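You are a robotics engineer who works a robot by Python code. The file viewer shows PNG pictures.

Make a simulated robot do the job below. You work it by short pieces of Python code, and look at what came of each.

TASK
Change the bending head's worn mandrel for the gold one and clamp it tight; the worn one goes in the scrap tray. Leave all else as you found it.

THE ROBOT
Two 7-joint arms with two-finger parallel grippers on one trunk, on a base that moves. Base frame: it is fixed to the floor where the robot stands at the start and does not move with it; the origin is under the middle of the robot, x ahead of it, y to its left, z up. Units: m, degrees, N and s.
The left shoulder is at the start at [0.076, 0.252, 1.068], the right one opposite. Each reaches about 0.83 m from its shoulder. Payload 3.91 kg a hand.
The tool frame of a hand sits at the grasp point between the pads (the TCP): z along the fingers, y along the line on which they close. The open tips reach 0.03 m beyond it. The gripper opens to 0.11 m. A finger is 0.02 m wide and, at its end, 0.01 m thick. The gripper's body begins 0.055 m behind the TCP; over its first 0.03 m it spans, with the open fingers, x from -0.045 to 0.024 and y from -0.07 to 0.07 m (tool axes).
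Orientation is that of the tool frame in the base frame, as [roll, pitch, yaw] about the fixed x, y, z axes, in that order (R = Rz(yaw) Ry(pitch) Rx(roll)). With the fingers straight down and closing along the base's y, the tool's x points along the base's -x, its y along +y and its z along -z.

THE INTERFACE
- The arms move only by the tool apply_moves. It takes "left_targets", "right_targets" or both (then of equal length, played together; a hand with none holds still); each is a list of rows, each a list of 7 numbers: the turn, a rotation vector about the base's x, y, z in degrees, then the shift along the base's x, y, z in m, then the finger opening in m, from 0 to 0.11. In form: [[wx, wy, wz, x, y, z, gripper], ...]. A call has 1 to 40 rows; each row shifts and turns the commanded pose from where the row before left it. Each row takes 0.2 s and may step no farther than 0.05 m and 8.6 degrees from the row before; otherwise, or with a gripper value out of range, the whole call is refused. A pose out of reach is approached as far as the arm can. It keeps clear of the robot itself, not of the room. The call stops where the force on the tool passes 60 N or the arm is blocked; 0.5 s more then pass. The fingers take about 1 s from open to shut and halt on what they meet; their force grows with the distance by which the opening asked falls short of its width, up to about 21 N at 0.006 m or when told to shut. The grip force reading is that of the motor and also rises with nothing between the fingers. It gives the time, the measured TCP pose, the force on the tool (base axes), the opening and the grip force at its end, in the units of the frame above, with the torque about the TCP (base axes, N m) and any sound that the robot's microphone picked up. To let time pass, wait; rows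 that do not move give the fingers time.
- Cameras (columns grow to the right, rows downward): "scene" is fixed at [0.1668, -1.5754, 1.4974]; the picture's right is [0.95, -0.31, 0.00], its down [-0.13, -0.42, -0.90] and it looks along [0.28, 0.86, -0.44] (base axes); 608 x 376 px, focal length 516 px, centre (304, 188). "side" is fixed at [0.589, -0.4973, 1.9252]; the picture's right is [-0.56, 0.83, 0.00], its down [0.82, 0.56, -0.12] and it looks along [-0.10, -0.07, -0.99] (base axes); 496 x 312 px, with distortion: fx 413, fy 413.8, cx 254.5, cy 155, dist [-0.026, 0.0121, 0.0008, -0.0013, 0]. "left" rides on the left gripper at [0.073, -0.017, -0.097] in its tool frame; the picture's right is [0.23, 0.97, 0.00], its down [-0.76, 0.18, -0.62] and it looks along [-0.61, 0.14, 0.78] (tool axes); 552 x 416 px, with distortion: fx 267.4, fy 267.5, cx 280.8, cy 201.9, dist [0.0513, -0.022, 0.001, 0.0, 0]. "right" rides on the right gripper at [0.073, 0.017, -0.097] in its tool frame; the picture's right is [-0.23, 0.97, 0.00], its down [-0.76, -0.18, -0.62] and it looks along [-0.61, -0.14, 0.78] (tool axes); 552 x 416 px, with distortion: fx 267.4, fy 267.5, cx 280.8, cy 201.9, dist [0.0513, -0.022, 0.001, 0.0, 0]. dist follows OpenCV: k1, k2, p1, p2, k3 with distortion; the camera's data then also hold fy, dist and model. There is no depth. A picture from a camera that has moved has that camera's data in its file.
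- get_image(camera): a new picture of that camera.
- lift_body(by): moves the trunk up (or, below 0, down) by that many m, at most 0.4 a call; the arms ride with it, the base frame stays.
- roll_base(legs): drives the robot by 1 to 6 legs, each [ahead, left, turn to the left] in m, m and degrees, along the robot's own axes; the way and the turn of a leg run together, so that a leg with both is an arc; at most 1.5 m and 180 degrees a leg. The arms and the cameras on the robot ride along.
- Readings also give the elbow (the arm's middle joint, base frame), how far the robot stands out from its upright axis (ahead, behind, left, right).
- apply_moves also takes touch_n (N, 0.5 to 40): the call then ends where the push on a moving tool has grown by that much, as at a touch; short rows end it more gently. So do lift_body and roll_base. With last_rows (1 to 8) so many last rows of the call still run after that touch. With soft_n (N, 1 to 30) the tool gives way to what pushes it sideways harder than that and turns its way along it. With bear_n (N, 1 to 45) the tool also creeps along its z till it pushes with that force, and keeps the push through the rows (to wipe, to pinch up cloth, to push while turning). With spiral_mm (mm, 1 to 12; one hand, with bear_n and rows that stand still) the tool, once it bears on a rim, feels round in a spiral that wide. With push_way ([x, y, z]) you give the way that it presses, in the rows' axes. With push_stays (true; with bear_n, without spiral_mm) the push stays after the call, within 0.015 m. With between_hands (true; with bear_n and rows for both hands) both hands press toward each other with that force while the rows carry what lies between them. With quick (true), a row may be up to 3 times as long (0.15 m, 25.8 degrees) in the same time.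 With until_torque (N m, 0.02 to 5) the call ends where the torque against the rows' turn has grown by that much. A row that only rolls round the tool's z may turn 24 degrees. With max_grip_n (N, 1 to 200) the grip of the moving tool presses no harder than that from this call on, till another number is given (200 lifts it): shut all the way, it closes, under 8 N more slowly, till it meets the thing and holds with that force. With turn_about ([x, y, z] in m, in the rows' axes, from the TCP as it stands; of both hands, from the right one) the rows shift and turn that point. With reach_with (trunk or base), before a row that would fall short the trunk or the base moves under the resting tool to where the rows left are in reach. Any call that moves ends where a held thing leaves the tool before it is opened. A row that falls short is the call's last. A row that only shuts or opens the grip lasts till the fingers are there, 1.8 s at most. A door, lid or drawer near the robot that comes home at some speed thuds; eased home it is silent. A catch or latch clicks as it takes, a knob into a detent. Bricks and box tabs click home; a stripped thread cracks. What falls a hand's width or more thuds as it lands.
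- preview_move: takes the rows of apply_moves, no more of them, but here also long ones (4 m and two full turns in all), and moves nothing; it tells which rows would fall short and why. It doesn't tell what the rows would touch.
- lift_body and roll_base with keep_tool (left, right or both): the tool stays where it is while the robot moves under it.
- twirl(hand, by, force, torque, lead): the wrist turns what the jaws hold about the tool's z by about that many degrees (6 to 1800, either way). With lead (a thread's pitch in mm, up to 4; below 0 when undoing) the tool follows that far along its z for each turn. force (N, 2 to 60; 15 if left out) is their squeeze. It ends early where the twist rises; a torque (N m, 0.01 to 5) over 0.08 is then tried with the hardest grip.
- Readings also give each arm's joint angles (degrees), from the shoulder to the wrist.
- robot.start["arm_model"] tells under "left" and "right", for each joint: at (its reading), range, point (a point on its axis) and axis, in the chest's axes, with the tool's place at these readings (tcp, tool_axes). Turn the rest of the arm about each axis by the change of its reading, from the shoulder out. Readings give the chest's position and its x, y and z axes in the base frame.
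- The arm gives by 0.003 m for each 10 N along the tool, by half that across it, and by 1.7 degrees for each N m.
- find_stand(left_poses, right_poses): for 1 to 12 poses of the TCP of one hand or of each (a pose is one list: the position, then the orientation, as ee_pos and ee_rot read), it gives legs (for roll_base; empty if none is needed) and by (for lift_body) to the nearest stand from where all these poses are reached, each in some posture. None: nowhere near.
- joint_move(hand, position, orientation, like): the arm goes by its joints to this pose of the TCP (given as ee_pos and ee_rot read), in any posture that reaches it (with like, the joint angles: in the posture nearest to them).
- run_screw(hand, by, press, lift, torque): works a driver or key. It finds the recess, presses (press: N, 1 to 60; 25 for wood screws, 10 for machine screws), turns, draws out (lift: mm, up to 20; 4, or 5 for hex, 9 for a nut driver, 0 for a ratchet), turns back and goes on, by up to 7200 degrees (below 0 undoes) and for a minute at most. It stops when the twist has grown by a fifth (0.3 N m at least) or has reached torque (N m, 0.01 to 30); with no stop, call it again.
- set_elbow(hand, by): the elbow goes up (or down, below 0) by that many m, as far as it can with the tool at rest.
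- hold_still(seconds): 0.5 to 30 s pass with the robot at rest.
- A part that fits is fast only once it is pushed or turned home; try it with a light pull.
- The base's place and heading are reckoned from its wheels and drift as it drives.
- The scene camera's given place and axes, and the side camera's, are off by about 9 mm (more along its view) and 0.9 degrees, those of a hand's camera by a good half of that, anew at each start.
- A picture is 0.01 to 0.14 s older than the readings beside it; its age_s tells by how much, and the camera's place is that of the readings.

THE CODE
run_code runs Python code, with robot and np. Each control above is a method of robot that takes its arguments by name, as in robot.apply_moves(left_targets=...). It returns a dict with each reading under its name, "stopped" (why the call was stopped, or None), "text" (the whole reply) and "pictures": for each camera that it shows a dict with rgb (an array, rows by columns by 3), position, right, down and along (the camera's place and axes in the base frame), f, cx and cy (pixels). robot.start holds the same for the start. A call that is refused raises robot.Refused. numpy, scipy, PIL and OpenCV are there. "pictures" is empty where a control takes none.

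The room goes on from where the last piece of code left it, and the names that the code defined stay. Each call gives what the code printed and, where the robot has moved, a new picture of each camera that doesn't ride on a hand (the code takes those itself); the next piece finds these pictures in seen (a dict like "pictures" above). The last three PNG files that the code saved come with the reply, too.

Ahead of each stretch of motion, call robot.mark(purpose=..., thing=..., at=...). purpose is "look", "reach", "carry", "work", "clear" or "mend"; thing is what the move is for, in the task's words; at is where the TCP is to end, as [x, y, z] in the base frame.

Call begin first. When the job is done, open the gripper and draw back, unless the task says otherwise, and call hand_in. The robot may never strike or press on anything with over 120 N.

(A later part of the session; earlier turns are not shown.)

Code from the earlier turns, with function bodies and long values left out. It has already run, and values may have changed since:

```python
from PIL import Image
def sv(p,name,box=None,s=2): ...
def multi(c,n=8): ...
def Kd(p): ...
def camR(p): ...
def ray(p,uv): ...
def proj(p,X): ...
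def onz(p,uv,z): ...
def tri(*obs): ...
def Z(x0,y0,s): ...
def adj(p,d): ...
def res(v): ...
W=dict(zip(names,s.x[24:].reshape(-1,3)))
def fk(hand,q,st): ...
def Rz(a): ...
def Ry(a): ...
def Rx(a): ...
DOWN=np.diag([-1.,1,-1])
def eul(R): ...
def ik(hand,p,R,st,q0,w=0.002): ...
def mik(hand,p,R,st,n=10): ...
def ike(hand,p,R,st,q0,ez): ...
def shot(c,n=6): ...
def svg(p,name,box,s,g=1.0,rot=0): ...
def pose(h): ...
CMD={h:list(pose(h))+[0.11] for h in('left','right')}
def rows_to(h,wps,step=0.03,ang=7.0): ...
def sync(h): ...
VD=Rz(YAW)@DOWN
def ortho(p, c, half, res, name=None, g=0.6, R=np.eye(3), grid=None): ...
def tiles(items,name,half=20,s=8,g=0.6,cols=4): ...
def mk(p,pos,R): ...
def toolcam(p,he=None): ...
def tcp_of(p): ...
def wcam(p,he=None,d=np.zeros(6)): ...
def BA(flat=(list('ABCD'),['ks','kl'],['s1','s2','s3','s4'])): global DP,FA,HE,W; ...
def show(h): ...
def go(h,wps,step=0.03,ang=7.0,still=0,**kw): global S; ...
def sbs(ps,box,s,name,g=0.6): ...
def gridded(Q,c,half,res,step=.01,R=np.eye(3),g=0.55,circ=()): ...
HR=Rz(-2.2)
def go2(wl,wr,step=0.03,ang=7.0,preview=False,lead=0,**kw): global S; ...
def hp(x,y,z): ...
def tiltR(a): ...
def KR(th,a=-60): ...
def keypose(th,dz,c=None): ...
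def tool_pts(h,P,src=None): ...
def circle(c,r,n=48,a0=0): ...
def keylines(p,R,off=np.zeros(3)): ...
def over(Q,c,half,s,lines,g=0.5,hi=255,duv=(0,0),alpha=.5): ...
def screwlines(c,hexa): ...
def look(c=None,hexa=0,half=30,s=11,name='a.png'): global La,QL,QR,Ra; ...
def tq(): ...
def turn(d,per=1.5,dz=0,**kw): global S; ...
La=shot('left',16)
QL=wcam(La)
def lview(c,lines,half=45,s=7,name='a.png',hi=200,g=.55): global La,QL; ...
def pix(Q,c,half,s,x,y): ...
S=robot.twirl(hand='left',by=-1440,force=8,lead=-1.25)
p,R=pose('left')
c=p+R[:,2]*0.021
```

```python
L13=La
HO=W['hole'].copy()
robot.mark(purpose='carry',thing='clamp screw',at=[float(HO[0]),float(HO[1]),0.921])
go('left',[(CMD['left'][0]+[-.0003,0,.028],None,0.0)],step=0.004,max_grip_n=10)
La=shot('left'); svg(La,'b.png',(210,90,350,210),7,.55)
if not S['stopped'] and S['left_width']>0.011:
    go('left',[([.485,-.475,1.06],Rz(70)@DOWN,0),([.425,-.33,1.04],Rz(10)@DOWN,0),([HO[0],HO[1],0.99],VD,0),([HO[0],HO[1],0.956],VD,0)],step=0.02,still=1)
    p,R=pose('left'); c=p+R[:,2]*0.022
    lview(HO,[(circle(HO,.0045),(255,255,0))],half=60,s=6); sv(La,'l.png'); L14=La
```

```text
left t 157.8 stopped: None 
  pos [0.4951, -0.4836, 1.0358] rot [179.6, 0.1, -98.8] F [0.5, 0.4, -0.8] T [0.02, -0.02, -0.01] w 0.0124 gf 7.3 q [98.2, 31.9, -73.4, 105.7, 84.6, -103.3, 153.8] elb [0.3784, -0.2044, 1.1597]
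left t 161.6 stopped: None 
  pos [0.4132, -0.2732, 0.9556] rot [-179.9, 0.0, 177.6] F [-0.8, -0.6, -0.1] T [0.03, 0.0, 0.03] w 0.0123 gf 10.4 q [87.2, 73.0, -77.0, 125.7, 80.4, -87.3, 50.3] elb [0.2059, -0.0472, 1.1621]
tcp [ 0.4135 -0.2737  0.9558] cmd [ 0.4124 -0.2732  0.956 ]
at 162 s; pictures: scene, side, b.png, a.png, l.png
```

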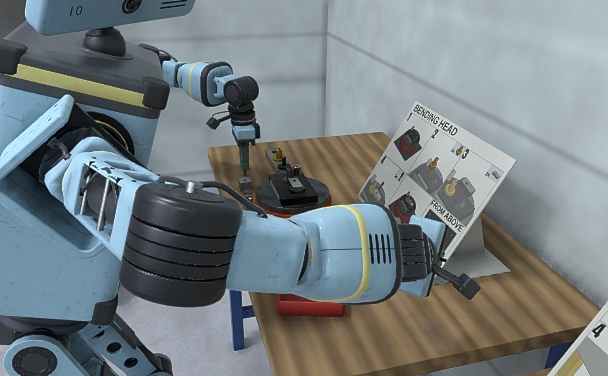

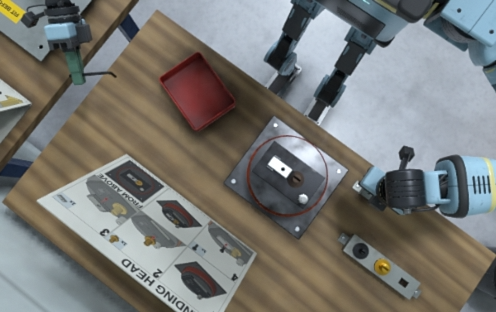

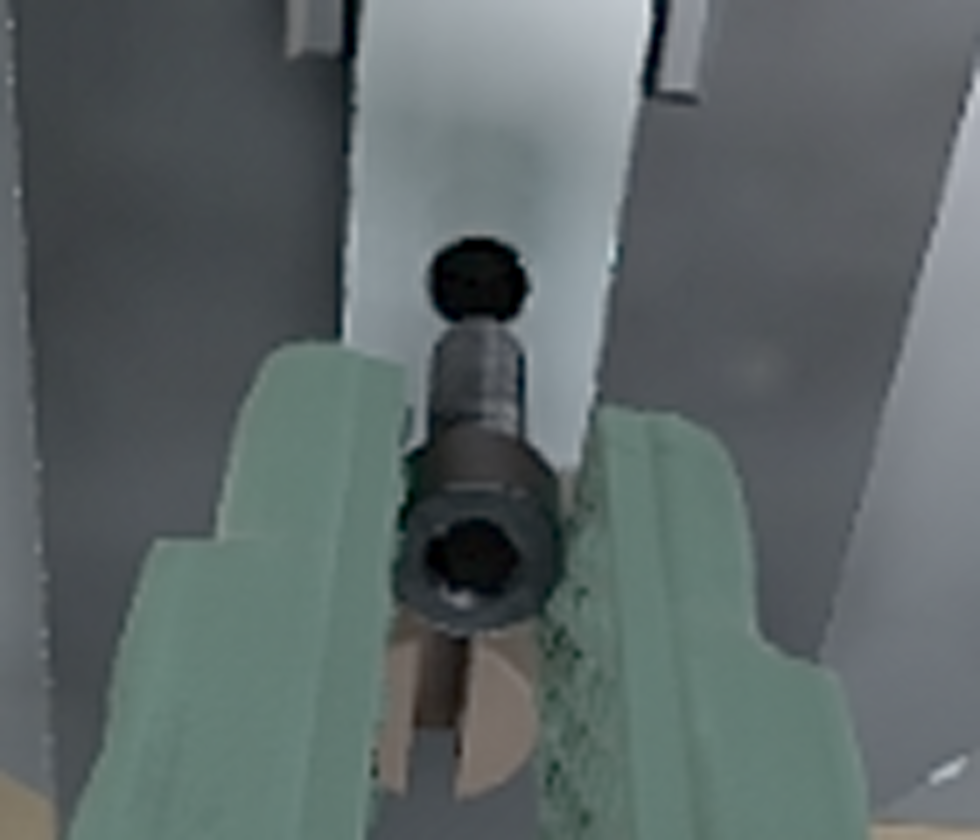

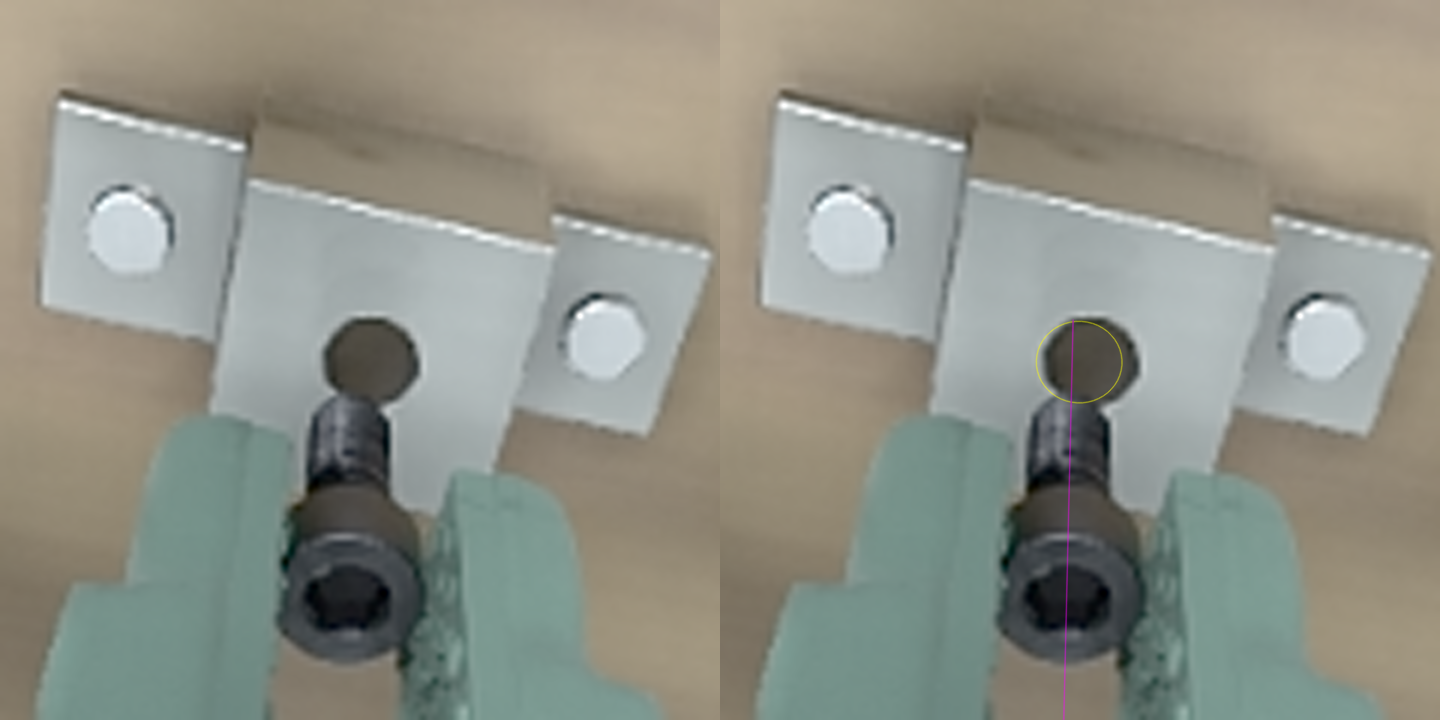

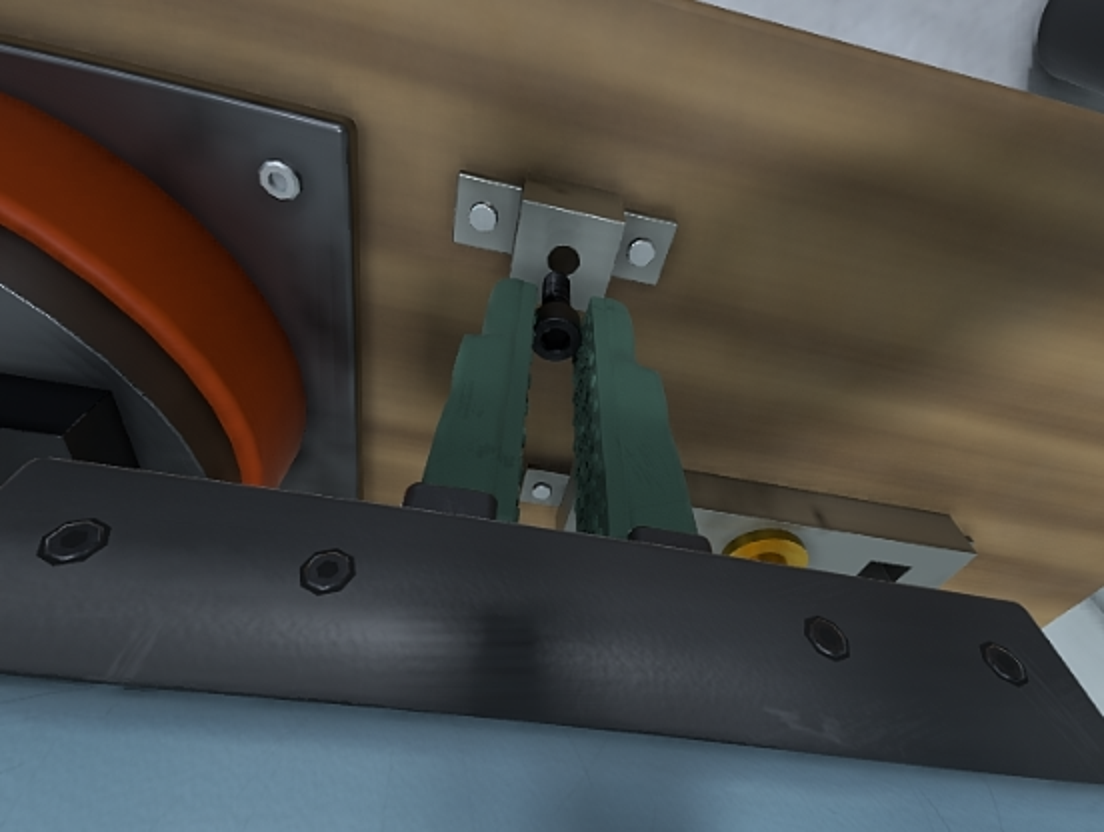

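```python
TC=toolcam(L14); a=onz(TC,Z(210,90,7)(478,281),0.0678); b=onz(TC,pix(QL,HO,60,6,371,360),0.0664); print(a,b,onz(TC,Z(210,90,7)(474,557),0.0215))
d=VD@(b-a); print(d)
go('left',[(CMD['left'][0]+[d[0],d[1],-0.007],None,0)],step=0.004,still=1)
La=shot('left'); svg(La,'b.png',(230,100,330,200),8,.55)
go('left',[(CMD['left'][0]+[0,0,-0.032],None,0)],step=0.002,touch_n=2.0)
La=shot('left'); svg(La,'a.png',(230,100,330,200),8,.55)
```

```text
[ 0.0005 -0.0004  0.0678] [0.0017 0.0017 0.0664] [ 0.0002 -0.0001  0.0215]
[-0.0011  0.0021  0.0014]
left t 162.4 stopped: None 
  pos [0.4112, -0.2725, 0.949] rot [180.0, 0.0, 177.6] F [-0.7, -0.1, -0.1] T [0.01, -0.03, -0.03] w 0.0123 gf 10.4 q [86.3, 73.5, -77.3, 125.8, 79.6, -86.4, 50.2] elb [0.2013, -0.0462, 1.1607]
left t 166.4 stopped: stopped in row 16 (left hand): the force on the tool changed by as much as was asked; the commanded pose now lies on the row's line, as far along as the tool got 
  pos [0.4111, -0.2716, 0.9188] rot [180.0, 0.0, 177.6] F [0.2, 0.2, 0.1] T [-0.01, -0.01, -0.01] w 0.0123 gf 10.1 q [82.8, 72.6, -79.0, 124.3, 75.8, -82.9, 50.1] elb [0.2039, -0.0479, 1.1533]
at 166 s; pictures: scene, side, b.png, a.png
```

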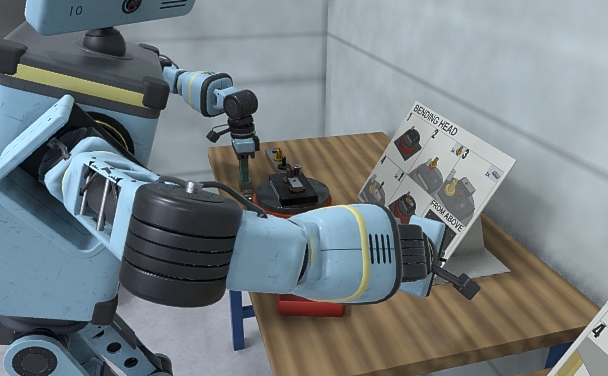

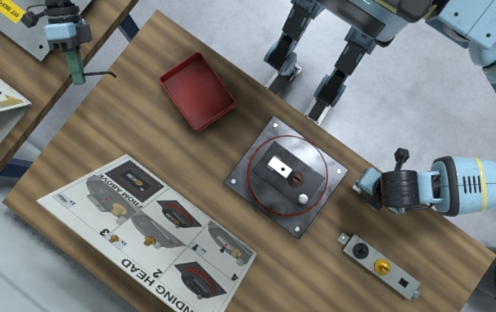

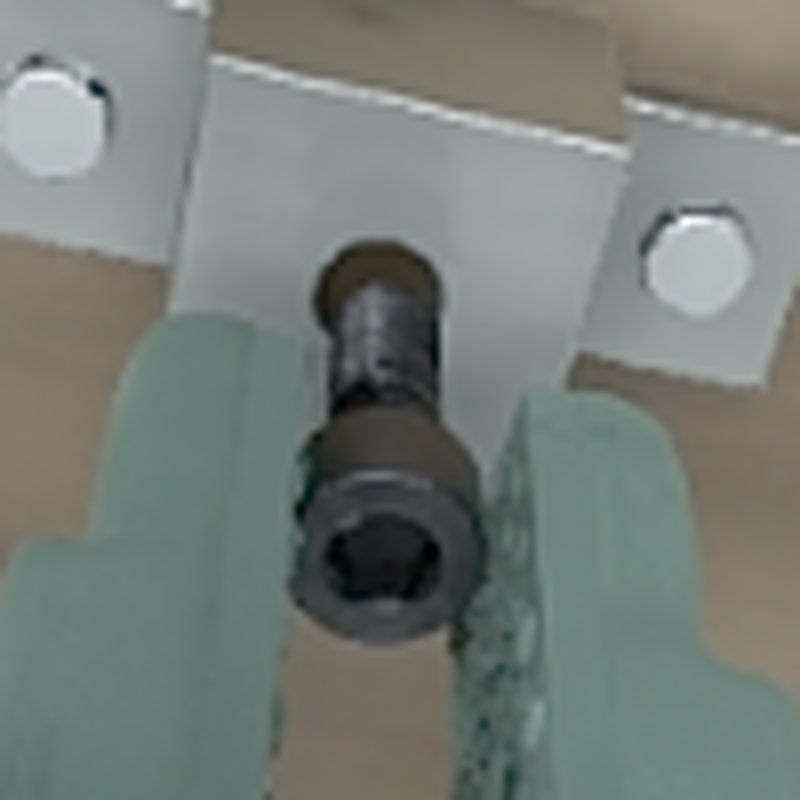

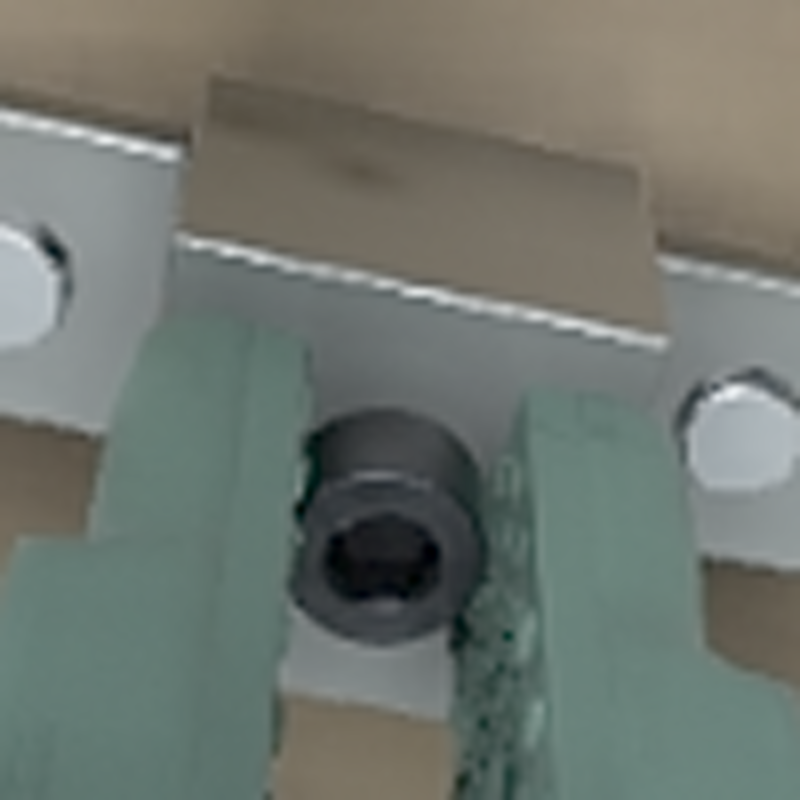

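```python
HOLD_L=CMD['left'][0].copy(); V90=Rz(87.7)@DOWN
robot.mark(purpose='clear',thing='clamp screw',at=[float(HOLD_L[0]),float(HOLD_L[1]),0.96])
go('left',[(None,None,0.024)])
STR=np.array([0.4944,-0.4860,0.987])
robot.mark(purpose='reach',thing='clamp strap',at=list(map(float,STR)))
go('left',[(HOLD_L+[0,0,0.03],None,0.024),([.43,-.33,1.03],Rz(20)@DOWN,0.04),([.485,-.475,1.04],V90,0.04),([STR[0],STR[1],1.01],V90,0.04)],step=0.025,still=1)
L15=shot('left',12); sv(L15,'l.png'); p,R=tcp_of(L15); print(p)
Image.fromarray(gridded(wcam(L15),[p[0],p[1],.968],.05,.0001,R=HR)).save('a.png')
```

```text
left t 166.9 stopped: None 
  pos [0.411, -0.2716, 0.9188] rot [180.0, 0.0, 177.6] F [0.3, -0.9, 0.1] T [-0.01, -0.04, 0.03] w 0.0242 gf 0.2 q [82.8, 72.6, -79.0, 124.3, 75.8, -82.9, 50.1] elb [0.2039, -0.0479, 1.1533]
   {'left_mean force': [0.02, -0.1, 0.19], 'right_mean force': [0.48, 0.06, -0.35]}
left t 171.2 stopped: None 
  pos [0.4944, -0.4873, 1.0076] rot [179.8, -0.1, -92.4] F [0.0, -0.6, 0.6] T [0.01, 0.02, 0.01] w 0.0404 gf 0.0 q [96.1, 32.1, -75.3, 106.1, 82.0, -100.3, 160.1] elb [0.3762, -0.2066, 1.1469]
[ 0.4942 -0.488   1.0077]
at 171 s; pictures: scene, side, l.png, a.png
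```

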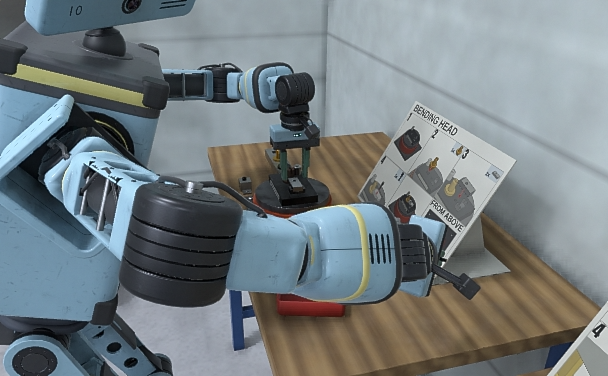

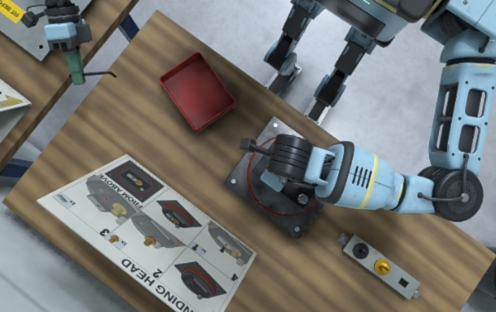

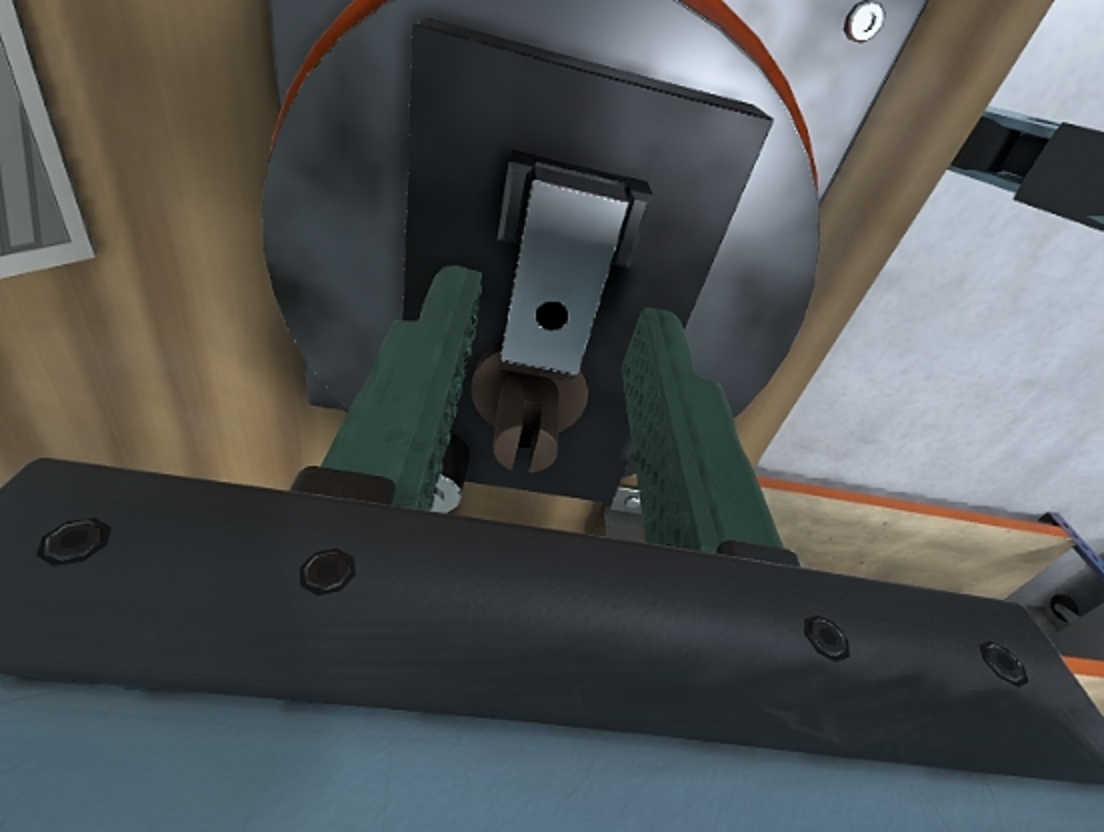

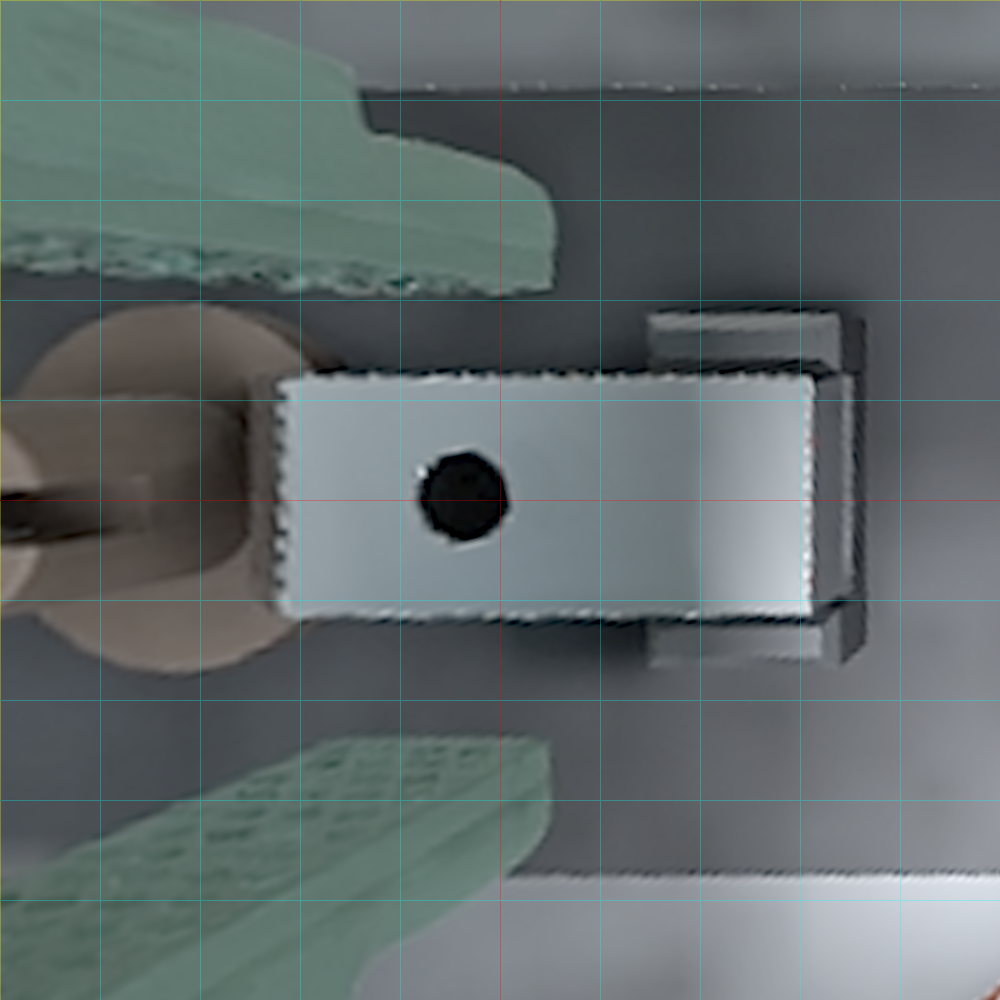

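```python
def resync(h,pic):
    CMD[h][0]=tcp_of(pic)[0].copy()
resync('left',L15)
go('left',[([0.4946,-0.4865,0.987],None,0.034)],step=0.008)
go('left',[(None,None,0.0)],max_grip_n=14,still=1)
L16=shot('left',12); STRAP_T=tcp_of(L16); print(STRAP_T[0]); svg(L16,'a.png',(180,60,380,270),5,.55)
robot.mark(purpose='carry',thing='clamp strap',at=[0.47,-0.22,0.891])
go('left',[(CMD['left'][0]+[0,-0.001,0.02],None,0)],step=0.006)
L17=shot('left',12); svg(L17,'b.png',(180,60,380,270),5,.55)
```

```text
left t 172.4 stopped: None 
  pos [0.4952, -0.4848, 0.9877] rot [179.8, -0.1, -92.4] F [0.5, 0.0, 0.3] T [0.01, 0.0, 0.0] w 0.0331 gf 0.0 q [94.1, 32.4, -76.3, 106.1, 79.8, -98.7, 159.6] elb [0.3739, -0.2046, 1.1359]
left t 173.4 stopped: None 
  pos [0.4954, -0.4849, 0.9877] rot [179.8, -0.1, -92.4] F [-0.2, 0.3, 0.5] T [0.02, -0.01, 0.02] w 0.0241 gf 13.3 q [94.1, 32.4, -76.3, 106.0, 79.8, -98.7, 159.6] elb [0.3739, -0.2046, 1.1359]
   {'left_mean force': [0.42, 0.02, 0.01], 'right_mean force': [-0.19, -0.15, -0.25]}
[ 0.4945 -0.486   0.9874]
left t 174.5 stopped: None 
  pos [0.4963, -0.4855, 1.008] rot [179.8, -0.1, -92.4] F [0.4, -0.6, -0.5] T [0.03, -0.01, -0.02] w 0.0241 gf 12.7 q [95.9, 32.1, -74.8, 106.0, 81.8, -100.7, 159.9] elb [0.3764, -0.207, 1.1458]
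at 175 s; pictures: scene, side, a.png, b.png
```

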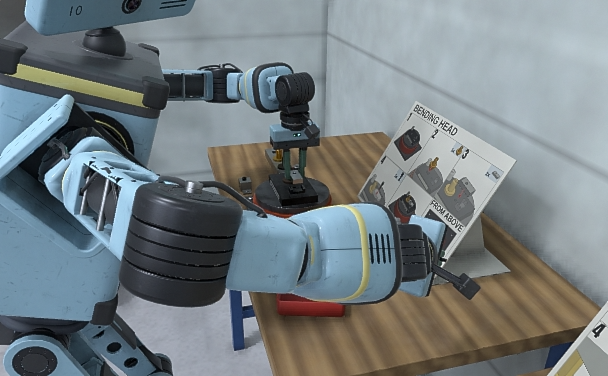

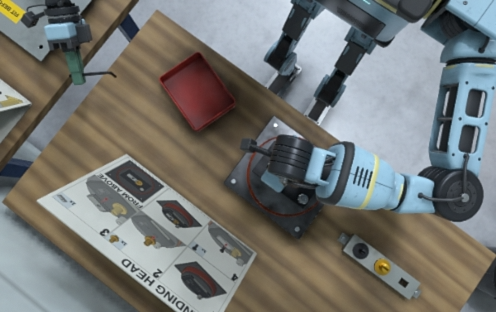

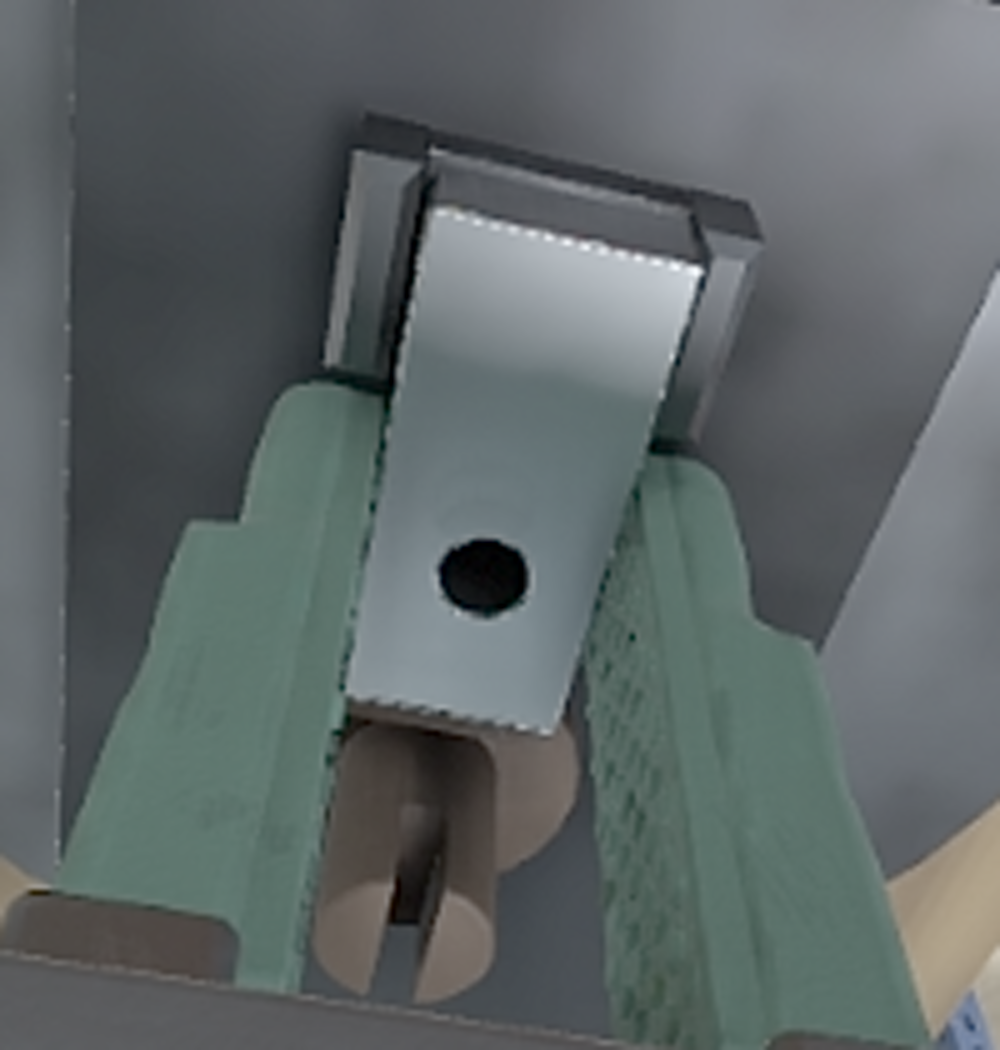

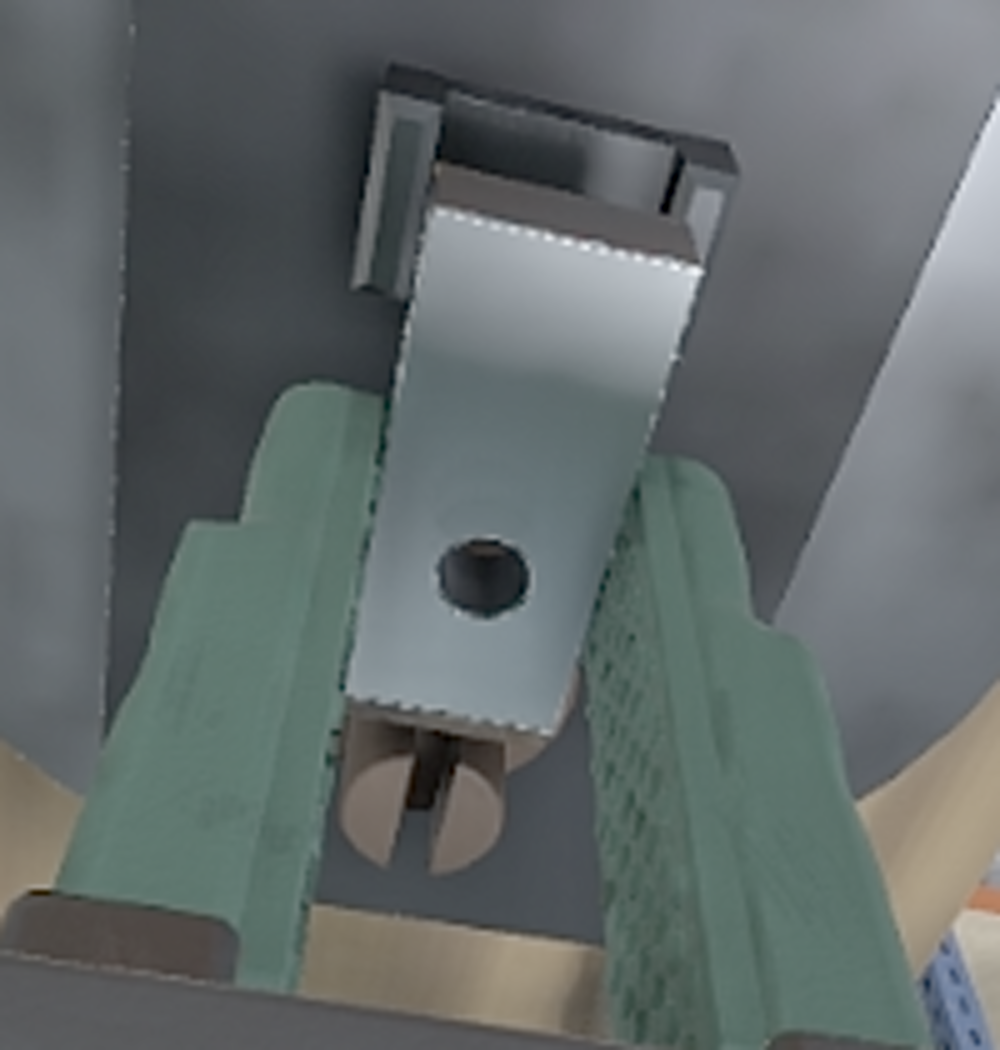

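```python
go('left',[([.488,-.484,1.035],None,0),([.47,-.33,1.03],None,0),([.47,-.24,0.96],None,0),([.47,-.23,0.898],None,0)],step=0.028)
go('left',[([.47,-.23,0.884],None,0)],step=0.002,touch_n=3.0)
STRAP_PARK=CMD['left'][0].copy()
L18=shot('left'); sv(L18,'l.png')
```

```text
left t 178.3 stopped: None 
  pos [0.4689, -0.2279, 0.9001] rot [179.8, -0.1, -92.4] F [0.1, -0.1, -1.1] T [-0.01, 0.0, -0.02] w 0.0241 gf 12.7 q [81.1, 68.9, -76.7, 108.0, 77.1, -81.2, 127.1] elb [0.2203, -0.0584, 1.1446]
left t 180.1 stopped: stopped in row 6 (left hand): the force on the tool changed by as much as was asked; the commanded pose now lies on the row's line, as far along as the tool got 
  pos [0.4698, -0.2285, 0.8917] rot [179.8, -0.1, -92.4] F [-0.5, 0.0, 0.5] T [0.01, -0.04, 0.01] w 0.0241 gf 12.7 q [80.2, 68.5, -76.8, 107.5, 76.4, -80.3, 127.2] elb [0.2205, -0.0606, 1.1391]
at 180 s; pictures: scene, side, l.png
```

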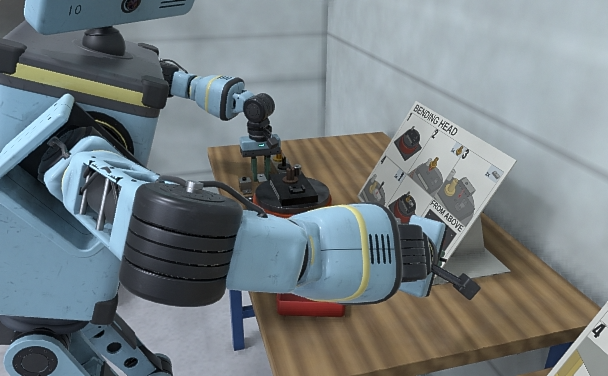

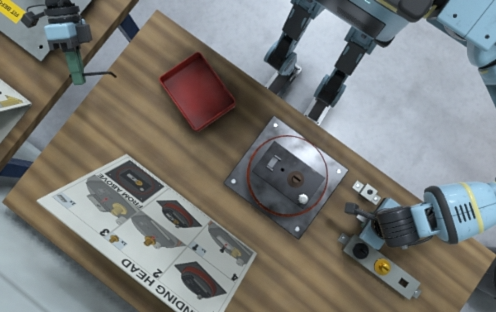

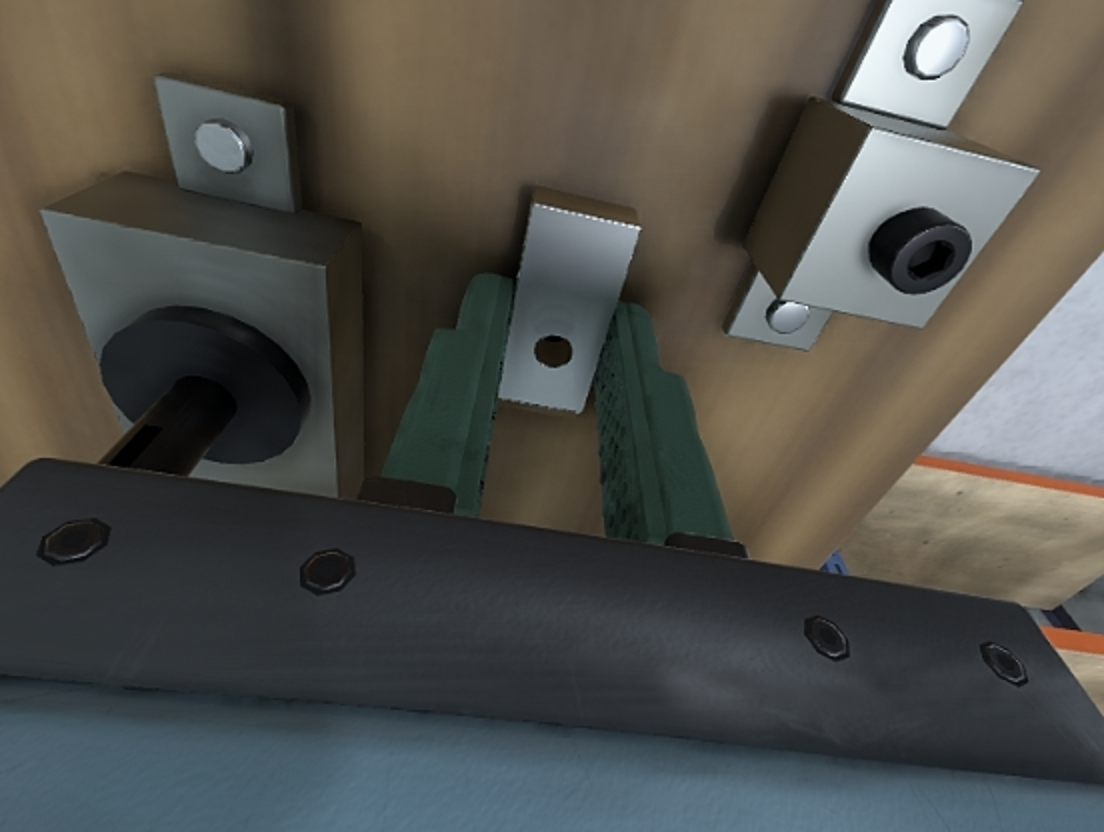

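```python
robot.mark(purpose='clear',thing='clamp strap',at=[0.47,-0.235,0.95])
go('left',[(None,None,0.036)])
WO=W['worn'].copy()
robot.mark(purpose='reach',thing='worn mandrel',at=[float(WO[0]),float(WO[1]),0.992])
go('left',[([.47,-.235,0.95],None,0.036),([.475,-.33,1.035],None,0.036),([WO[0],WO[1],1.035],None,0.036),([WO[0],WO[1],1.022],None,0.036)],step=0.03,still=1)
L19=shot('left',12); sv(L19,'l.png'); p,R=tcp_of(L19); print(p)
Image.fromarray(np.hstack([gridded(wcam(L19),[p[0],p[1],z],.05,.00015,R=HR) for z in(.9846,.950)])).save('a.png')
```

```text
left t 180.7 stopped: None 
  pos [0.4698, -0.2285, 0.8917] rot [179.8, -0.1, -92.4] F [-0.4, -0.2, 0.0] T [0.01, -0.01, 0.0] w 0.036 gf 0.0 q [80.2, 68.5, -76.8, 107.5, 76.4, -80.3, 127.2] elb [0.2205, -0.0606, 1.1391]
   {'left_mean force': [0.09, -0.29, 0.04], 'right_mean force': [0.18, -0.14, -0.28]}
left t 183.4 stopped: None 
  pos [0.4945, -0.4434, 1.0211] rot [179.9, -0.1, -92.3] F [0.5, 0.4, -0.5] T [0.02, -0.01, 0.0] w 0.036 gf 0.0 q [96.6, 38.6, -73.5, 108.6, 83.8, -101.3, 156.3] elb [0.3571, -0.1744, 1.1547]
[ 0.4947 -0.4446  1.0211]
at 183 s; pictures: scene, side, l.png, a.png
```

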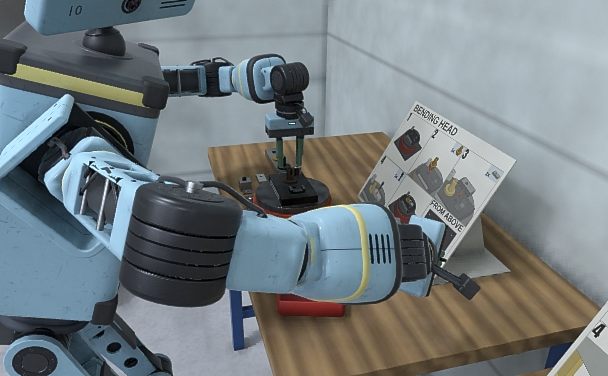

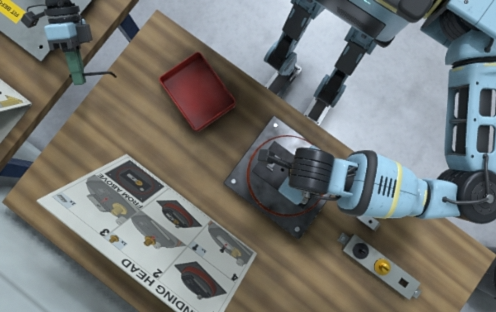

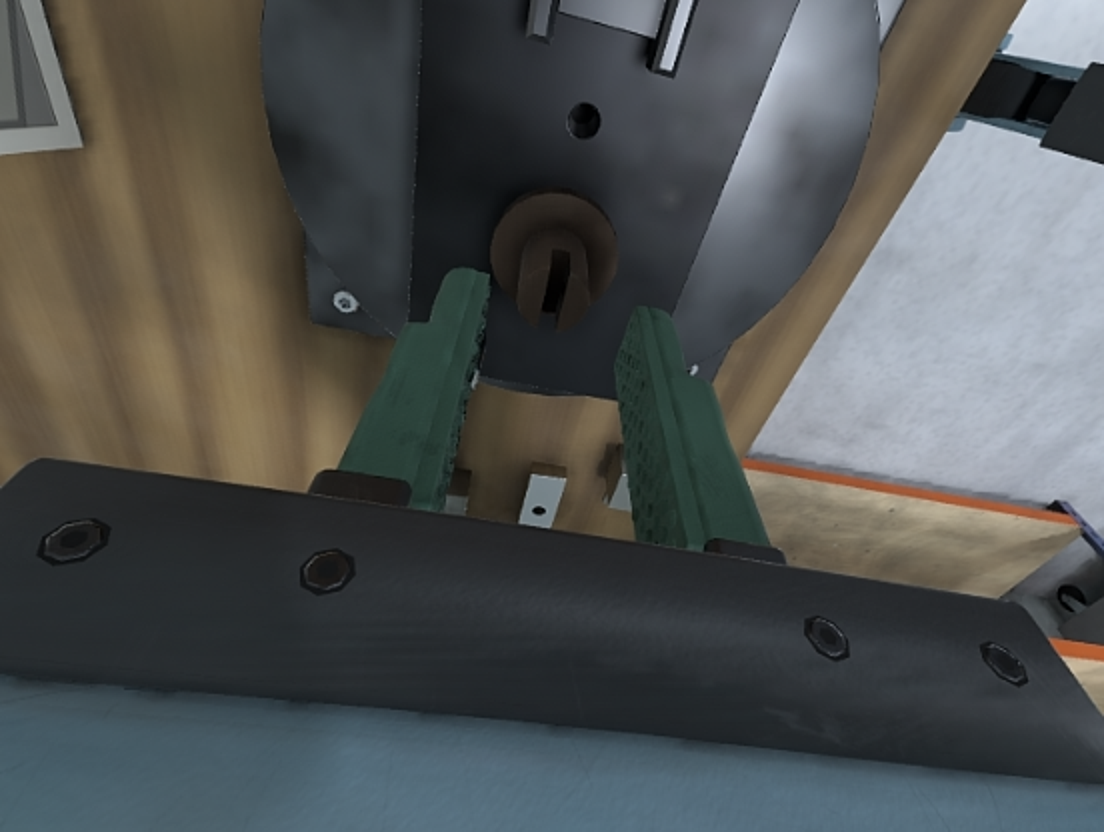

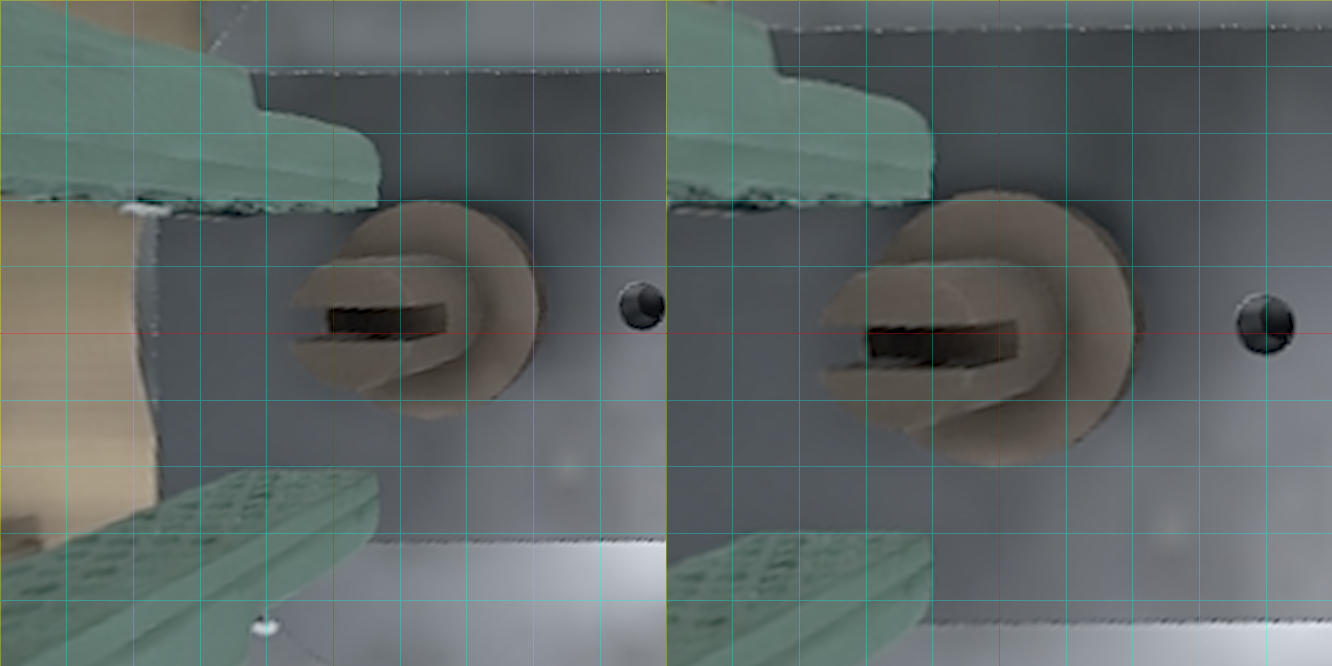

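```python
resync('left',L19)
go('left',[(CMD['left'][0]+[.0013,-.0022,-.01],None,0.034),(CMD['left'][0]+[.0013,-.0022,-.029],None,0.03)],step=0.008)
go('left',[(None,None,0.0)],max_grip_n=16,still=1)
L20=shot('left',12); MAND_T=tcp_of(L20); print(MAND_T[0]); svg(L20,'a.png',(180,40,380,250),5,.55)
robot.mark(purpose='carry',thing='worn mandrel',at=[0.45,-0.75,0.925])
go('left',[(CMD['left'][0]+[0,0,0.04],None,0)],step=0.006)
L21=shot('left',12); svg(L21,'b.png',(180,40,380,250),5,.55)
R21=shot('right',12); Image.fromarray(over(wcam(R21),WO,40,8,[],hi=255,g=.7)).save('c.png')
```

```text
left t 185.0 stopped: None 
  pos [0.4968, -0.4454, 0.9934] rot [179.8, -0.1, -92.3] F [-0.6, 0.0, -0.3] T [0.0, 0.02, 0.05] w 0.0295 gf 0.1 q [93.9, 38.3, -74.9, 107.9, 80.8, -98.9, 155.7] elb [0.3548, -0.1763, 1.1415]
left t 186.0 stopped: None 
  pos [0.4964, -0.4453, 0.9934] rot [179.9, -0.1, -92.3] F [-0.4, -0.4, 0.0] T [0.0, 0.02, 0.0] w 0.0193 gf 14.4 q [93.9, 38.3, -74.9, 108.0, 80.8, -98.9, 155.7] elb [0.3548, -0.1763, 1.1415]
   {'left_mean force': [-0.15, 0.18, -0.05], 'right_mean force': [-0.08, -0.24, -0.25]}
[ 0.4967 -0.4467  0.9938]
left t 187.7 stopped: None 
  pos [0.4972, -0.4468, 1.0331] rot [179.9, -0.1, -92.3] F [-1.2, 0.5, -0.8] T [0.03, 0.01, 0.01] w 0.0193 gf 14.7 q [97.2, 37.7, -72.1, 108.0, 84.6, -102.8, 156.5] elb [0.3623, -0.1764, 1.1597]
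at 188 s; pictures: scene, side, a.png, b.png, c.png
```

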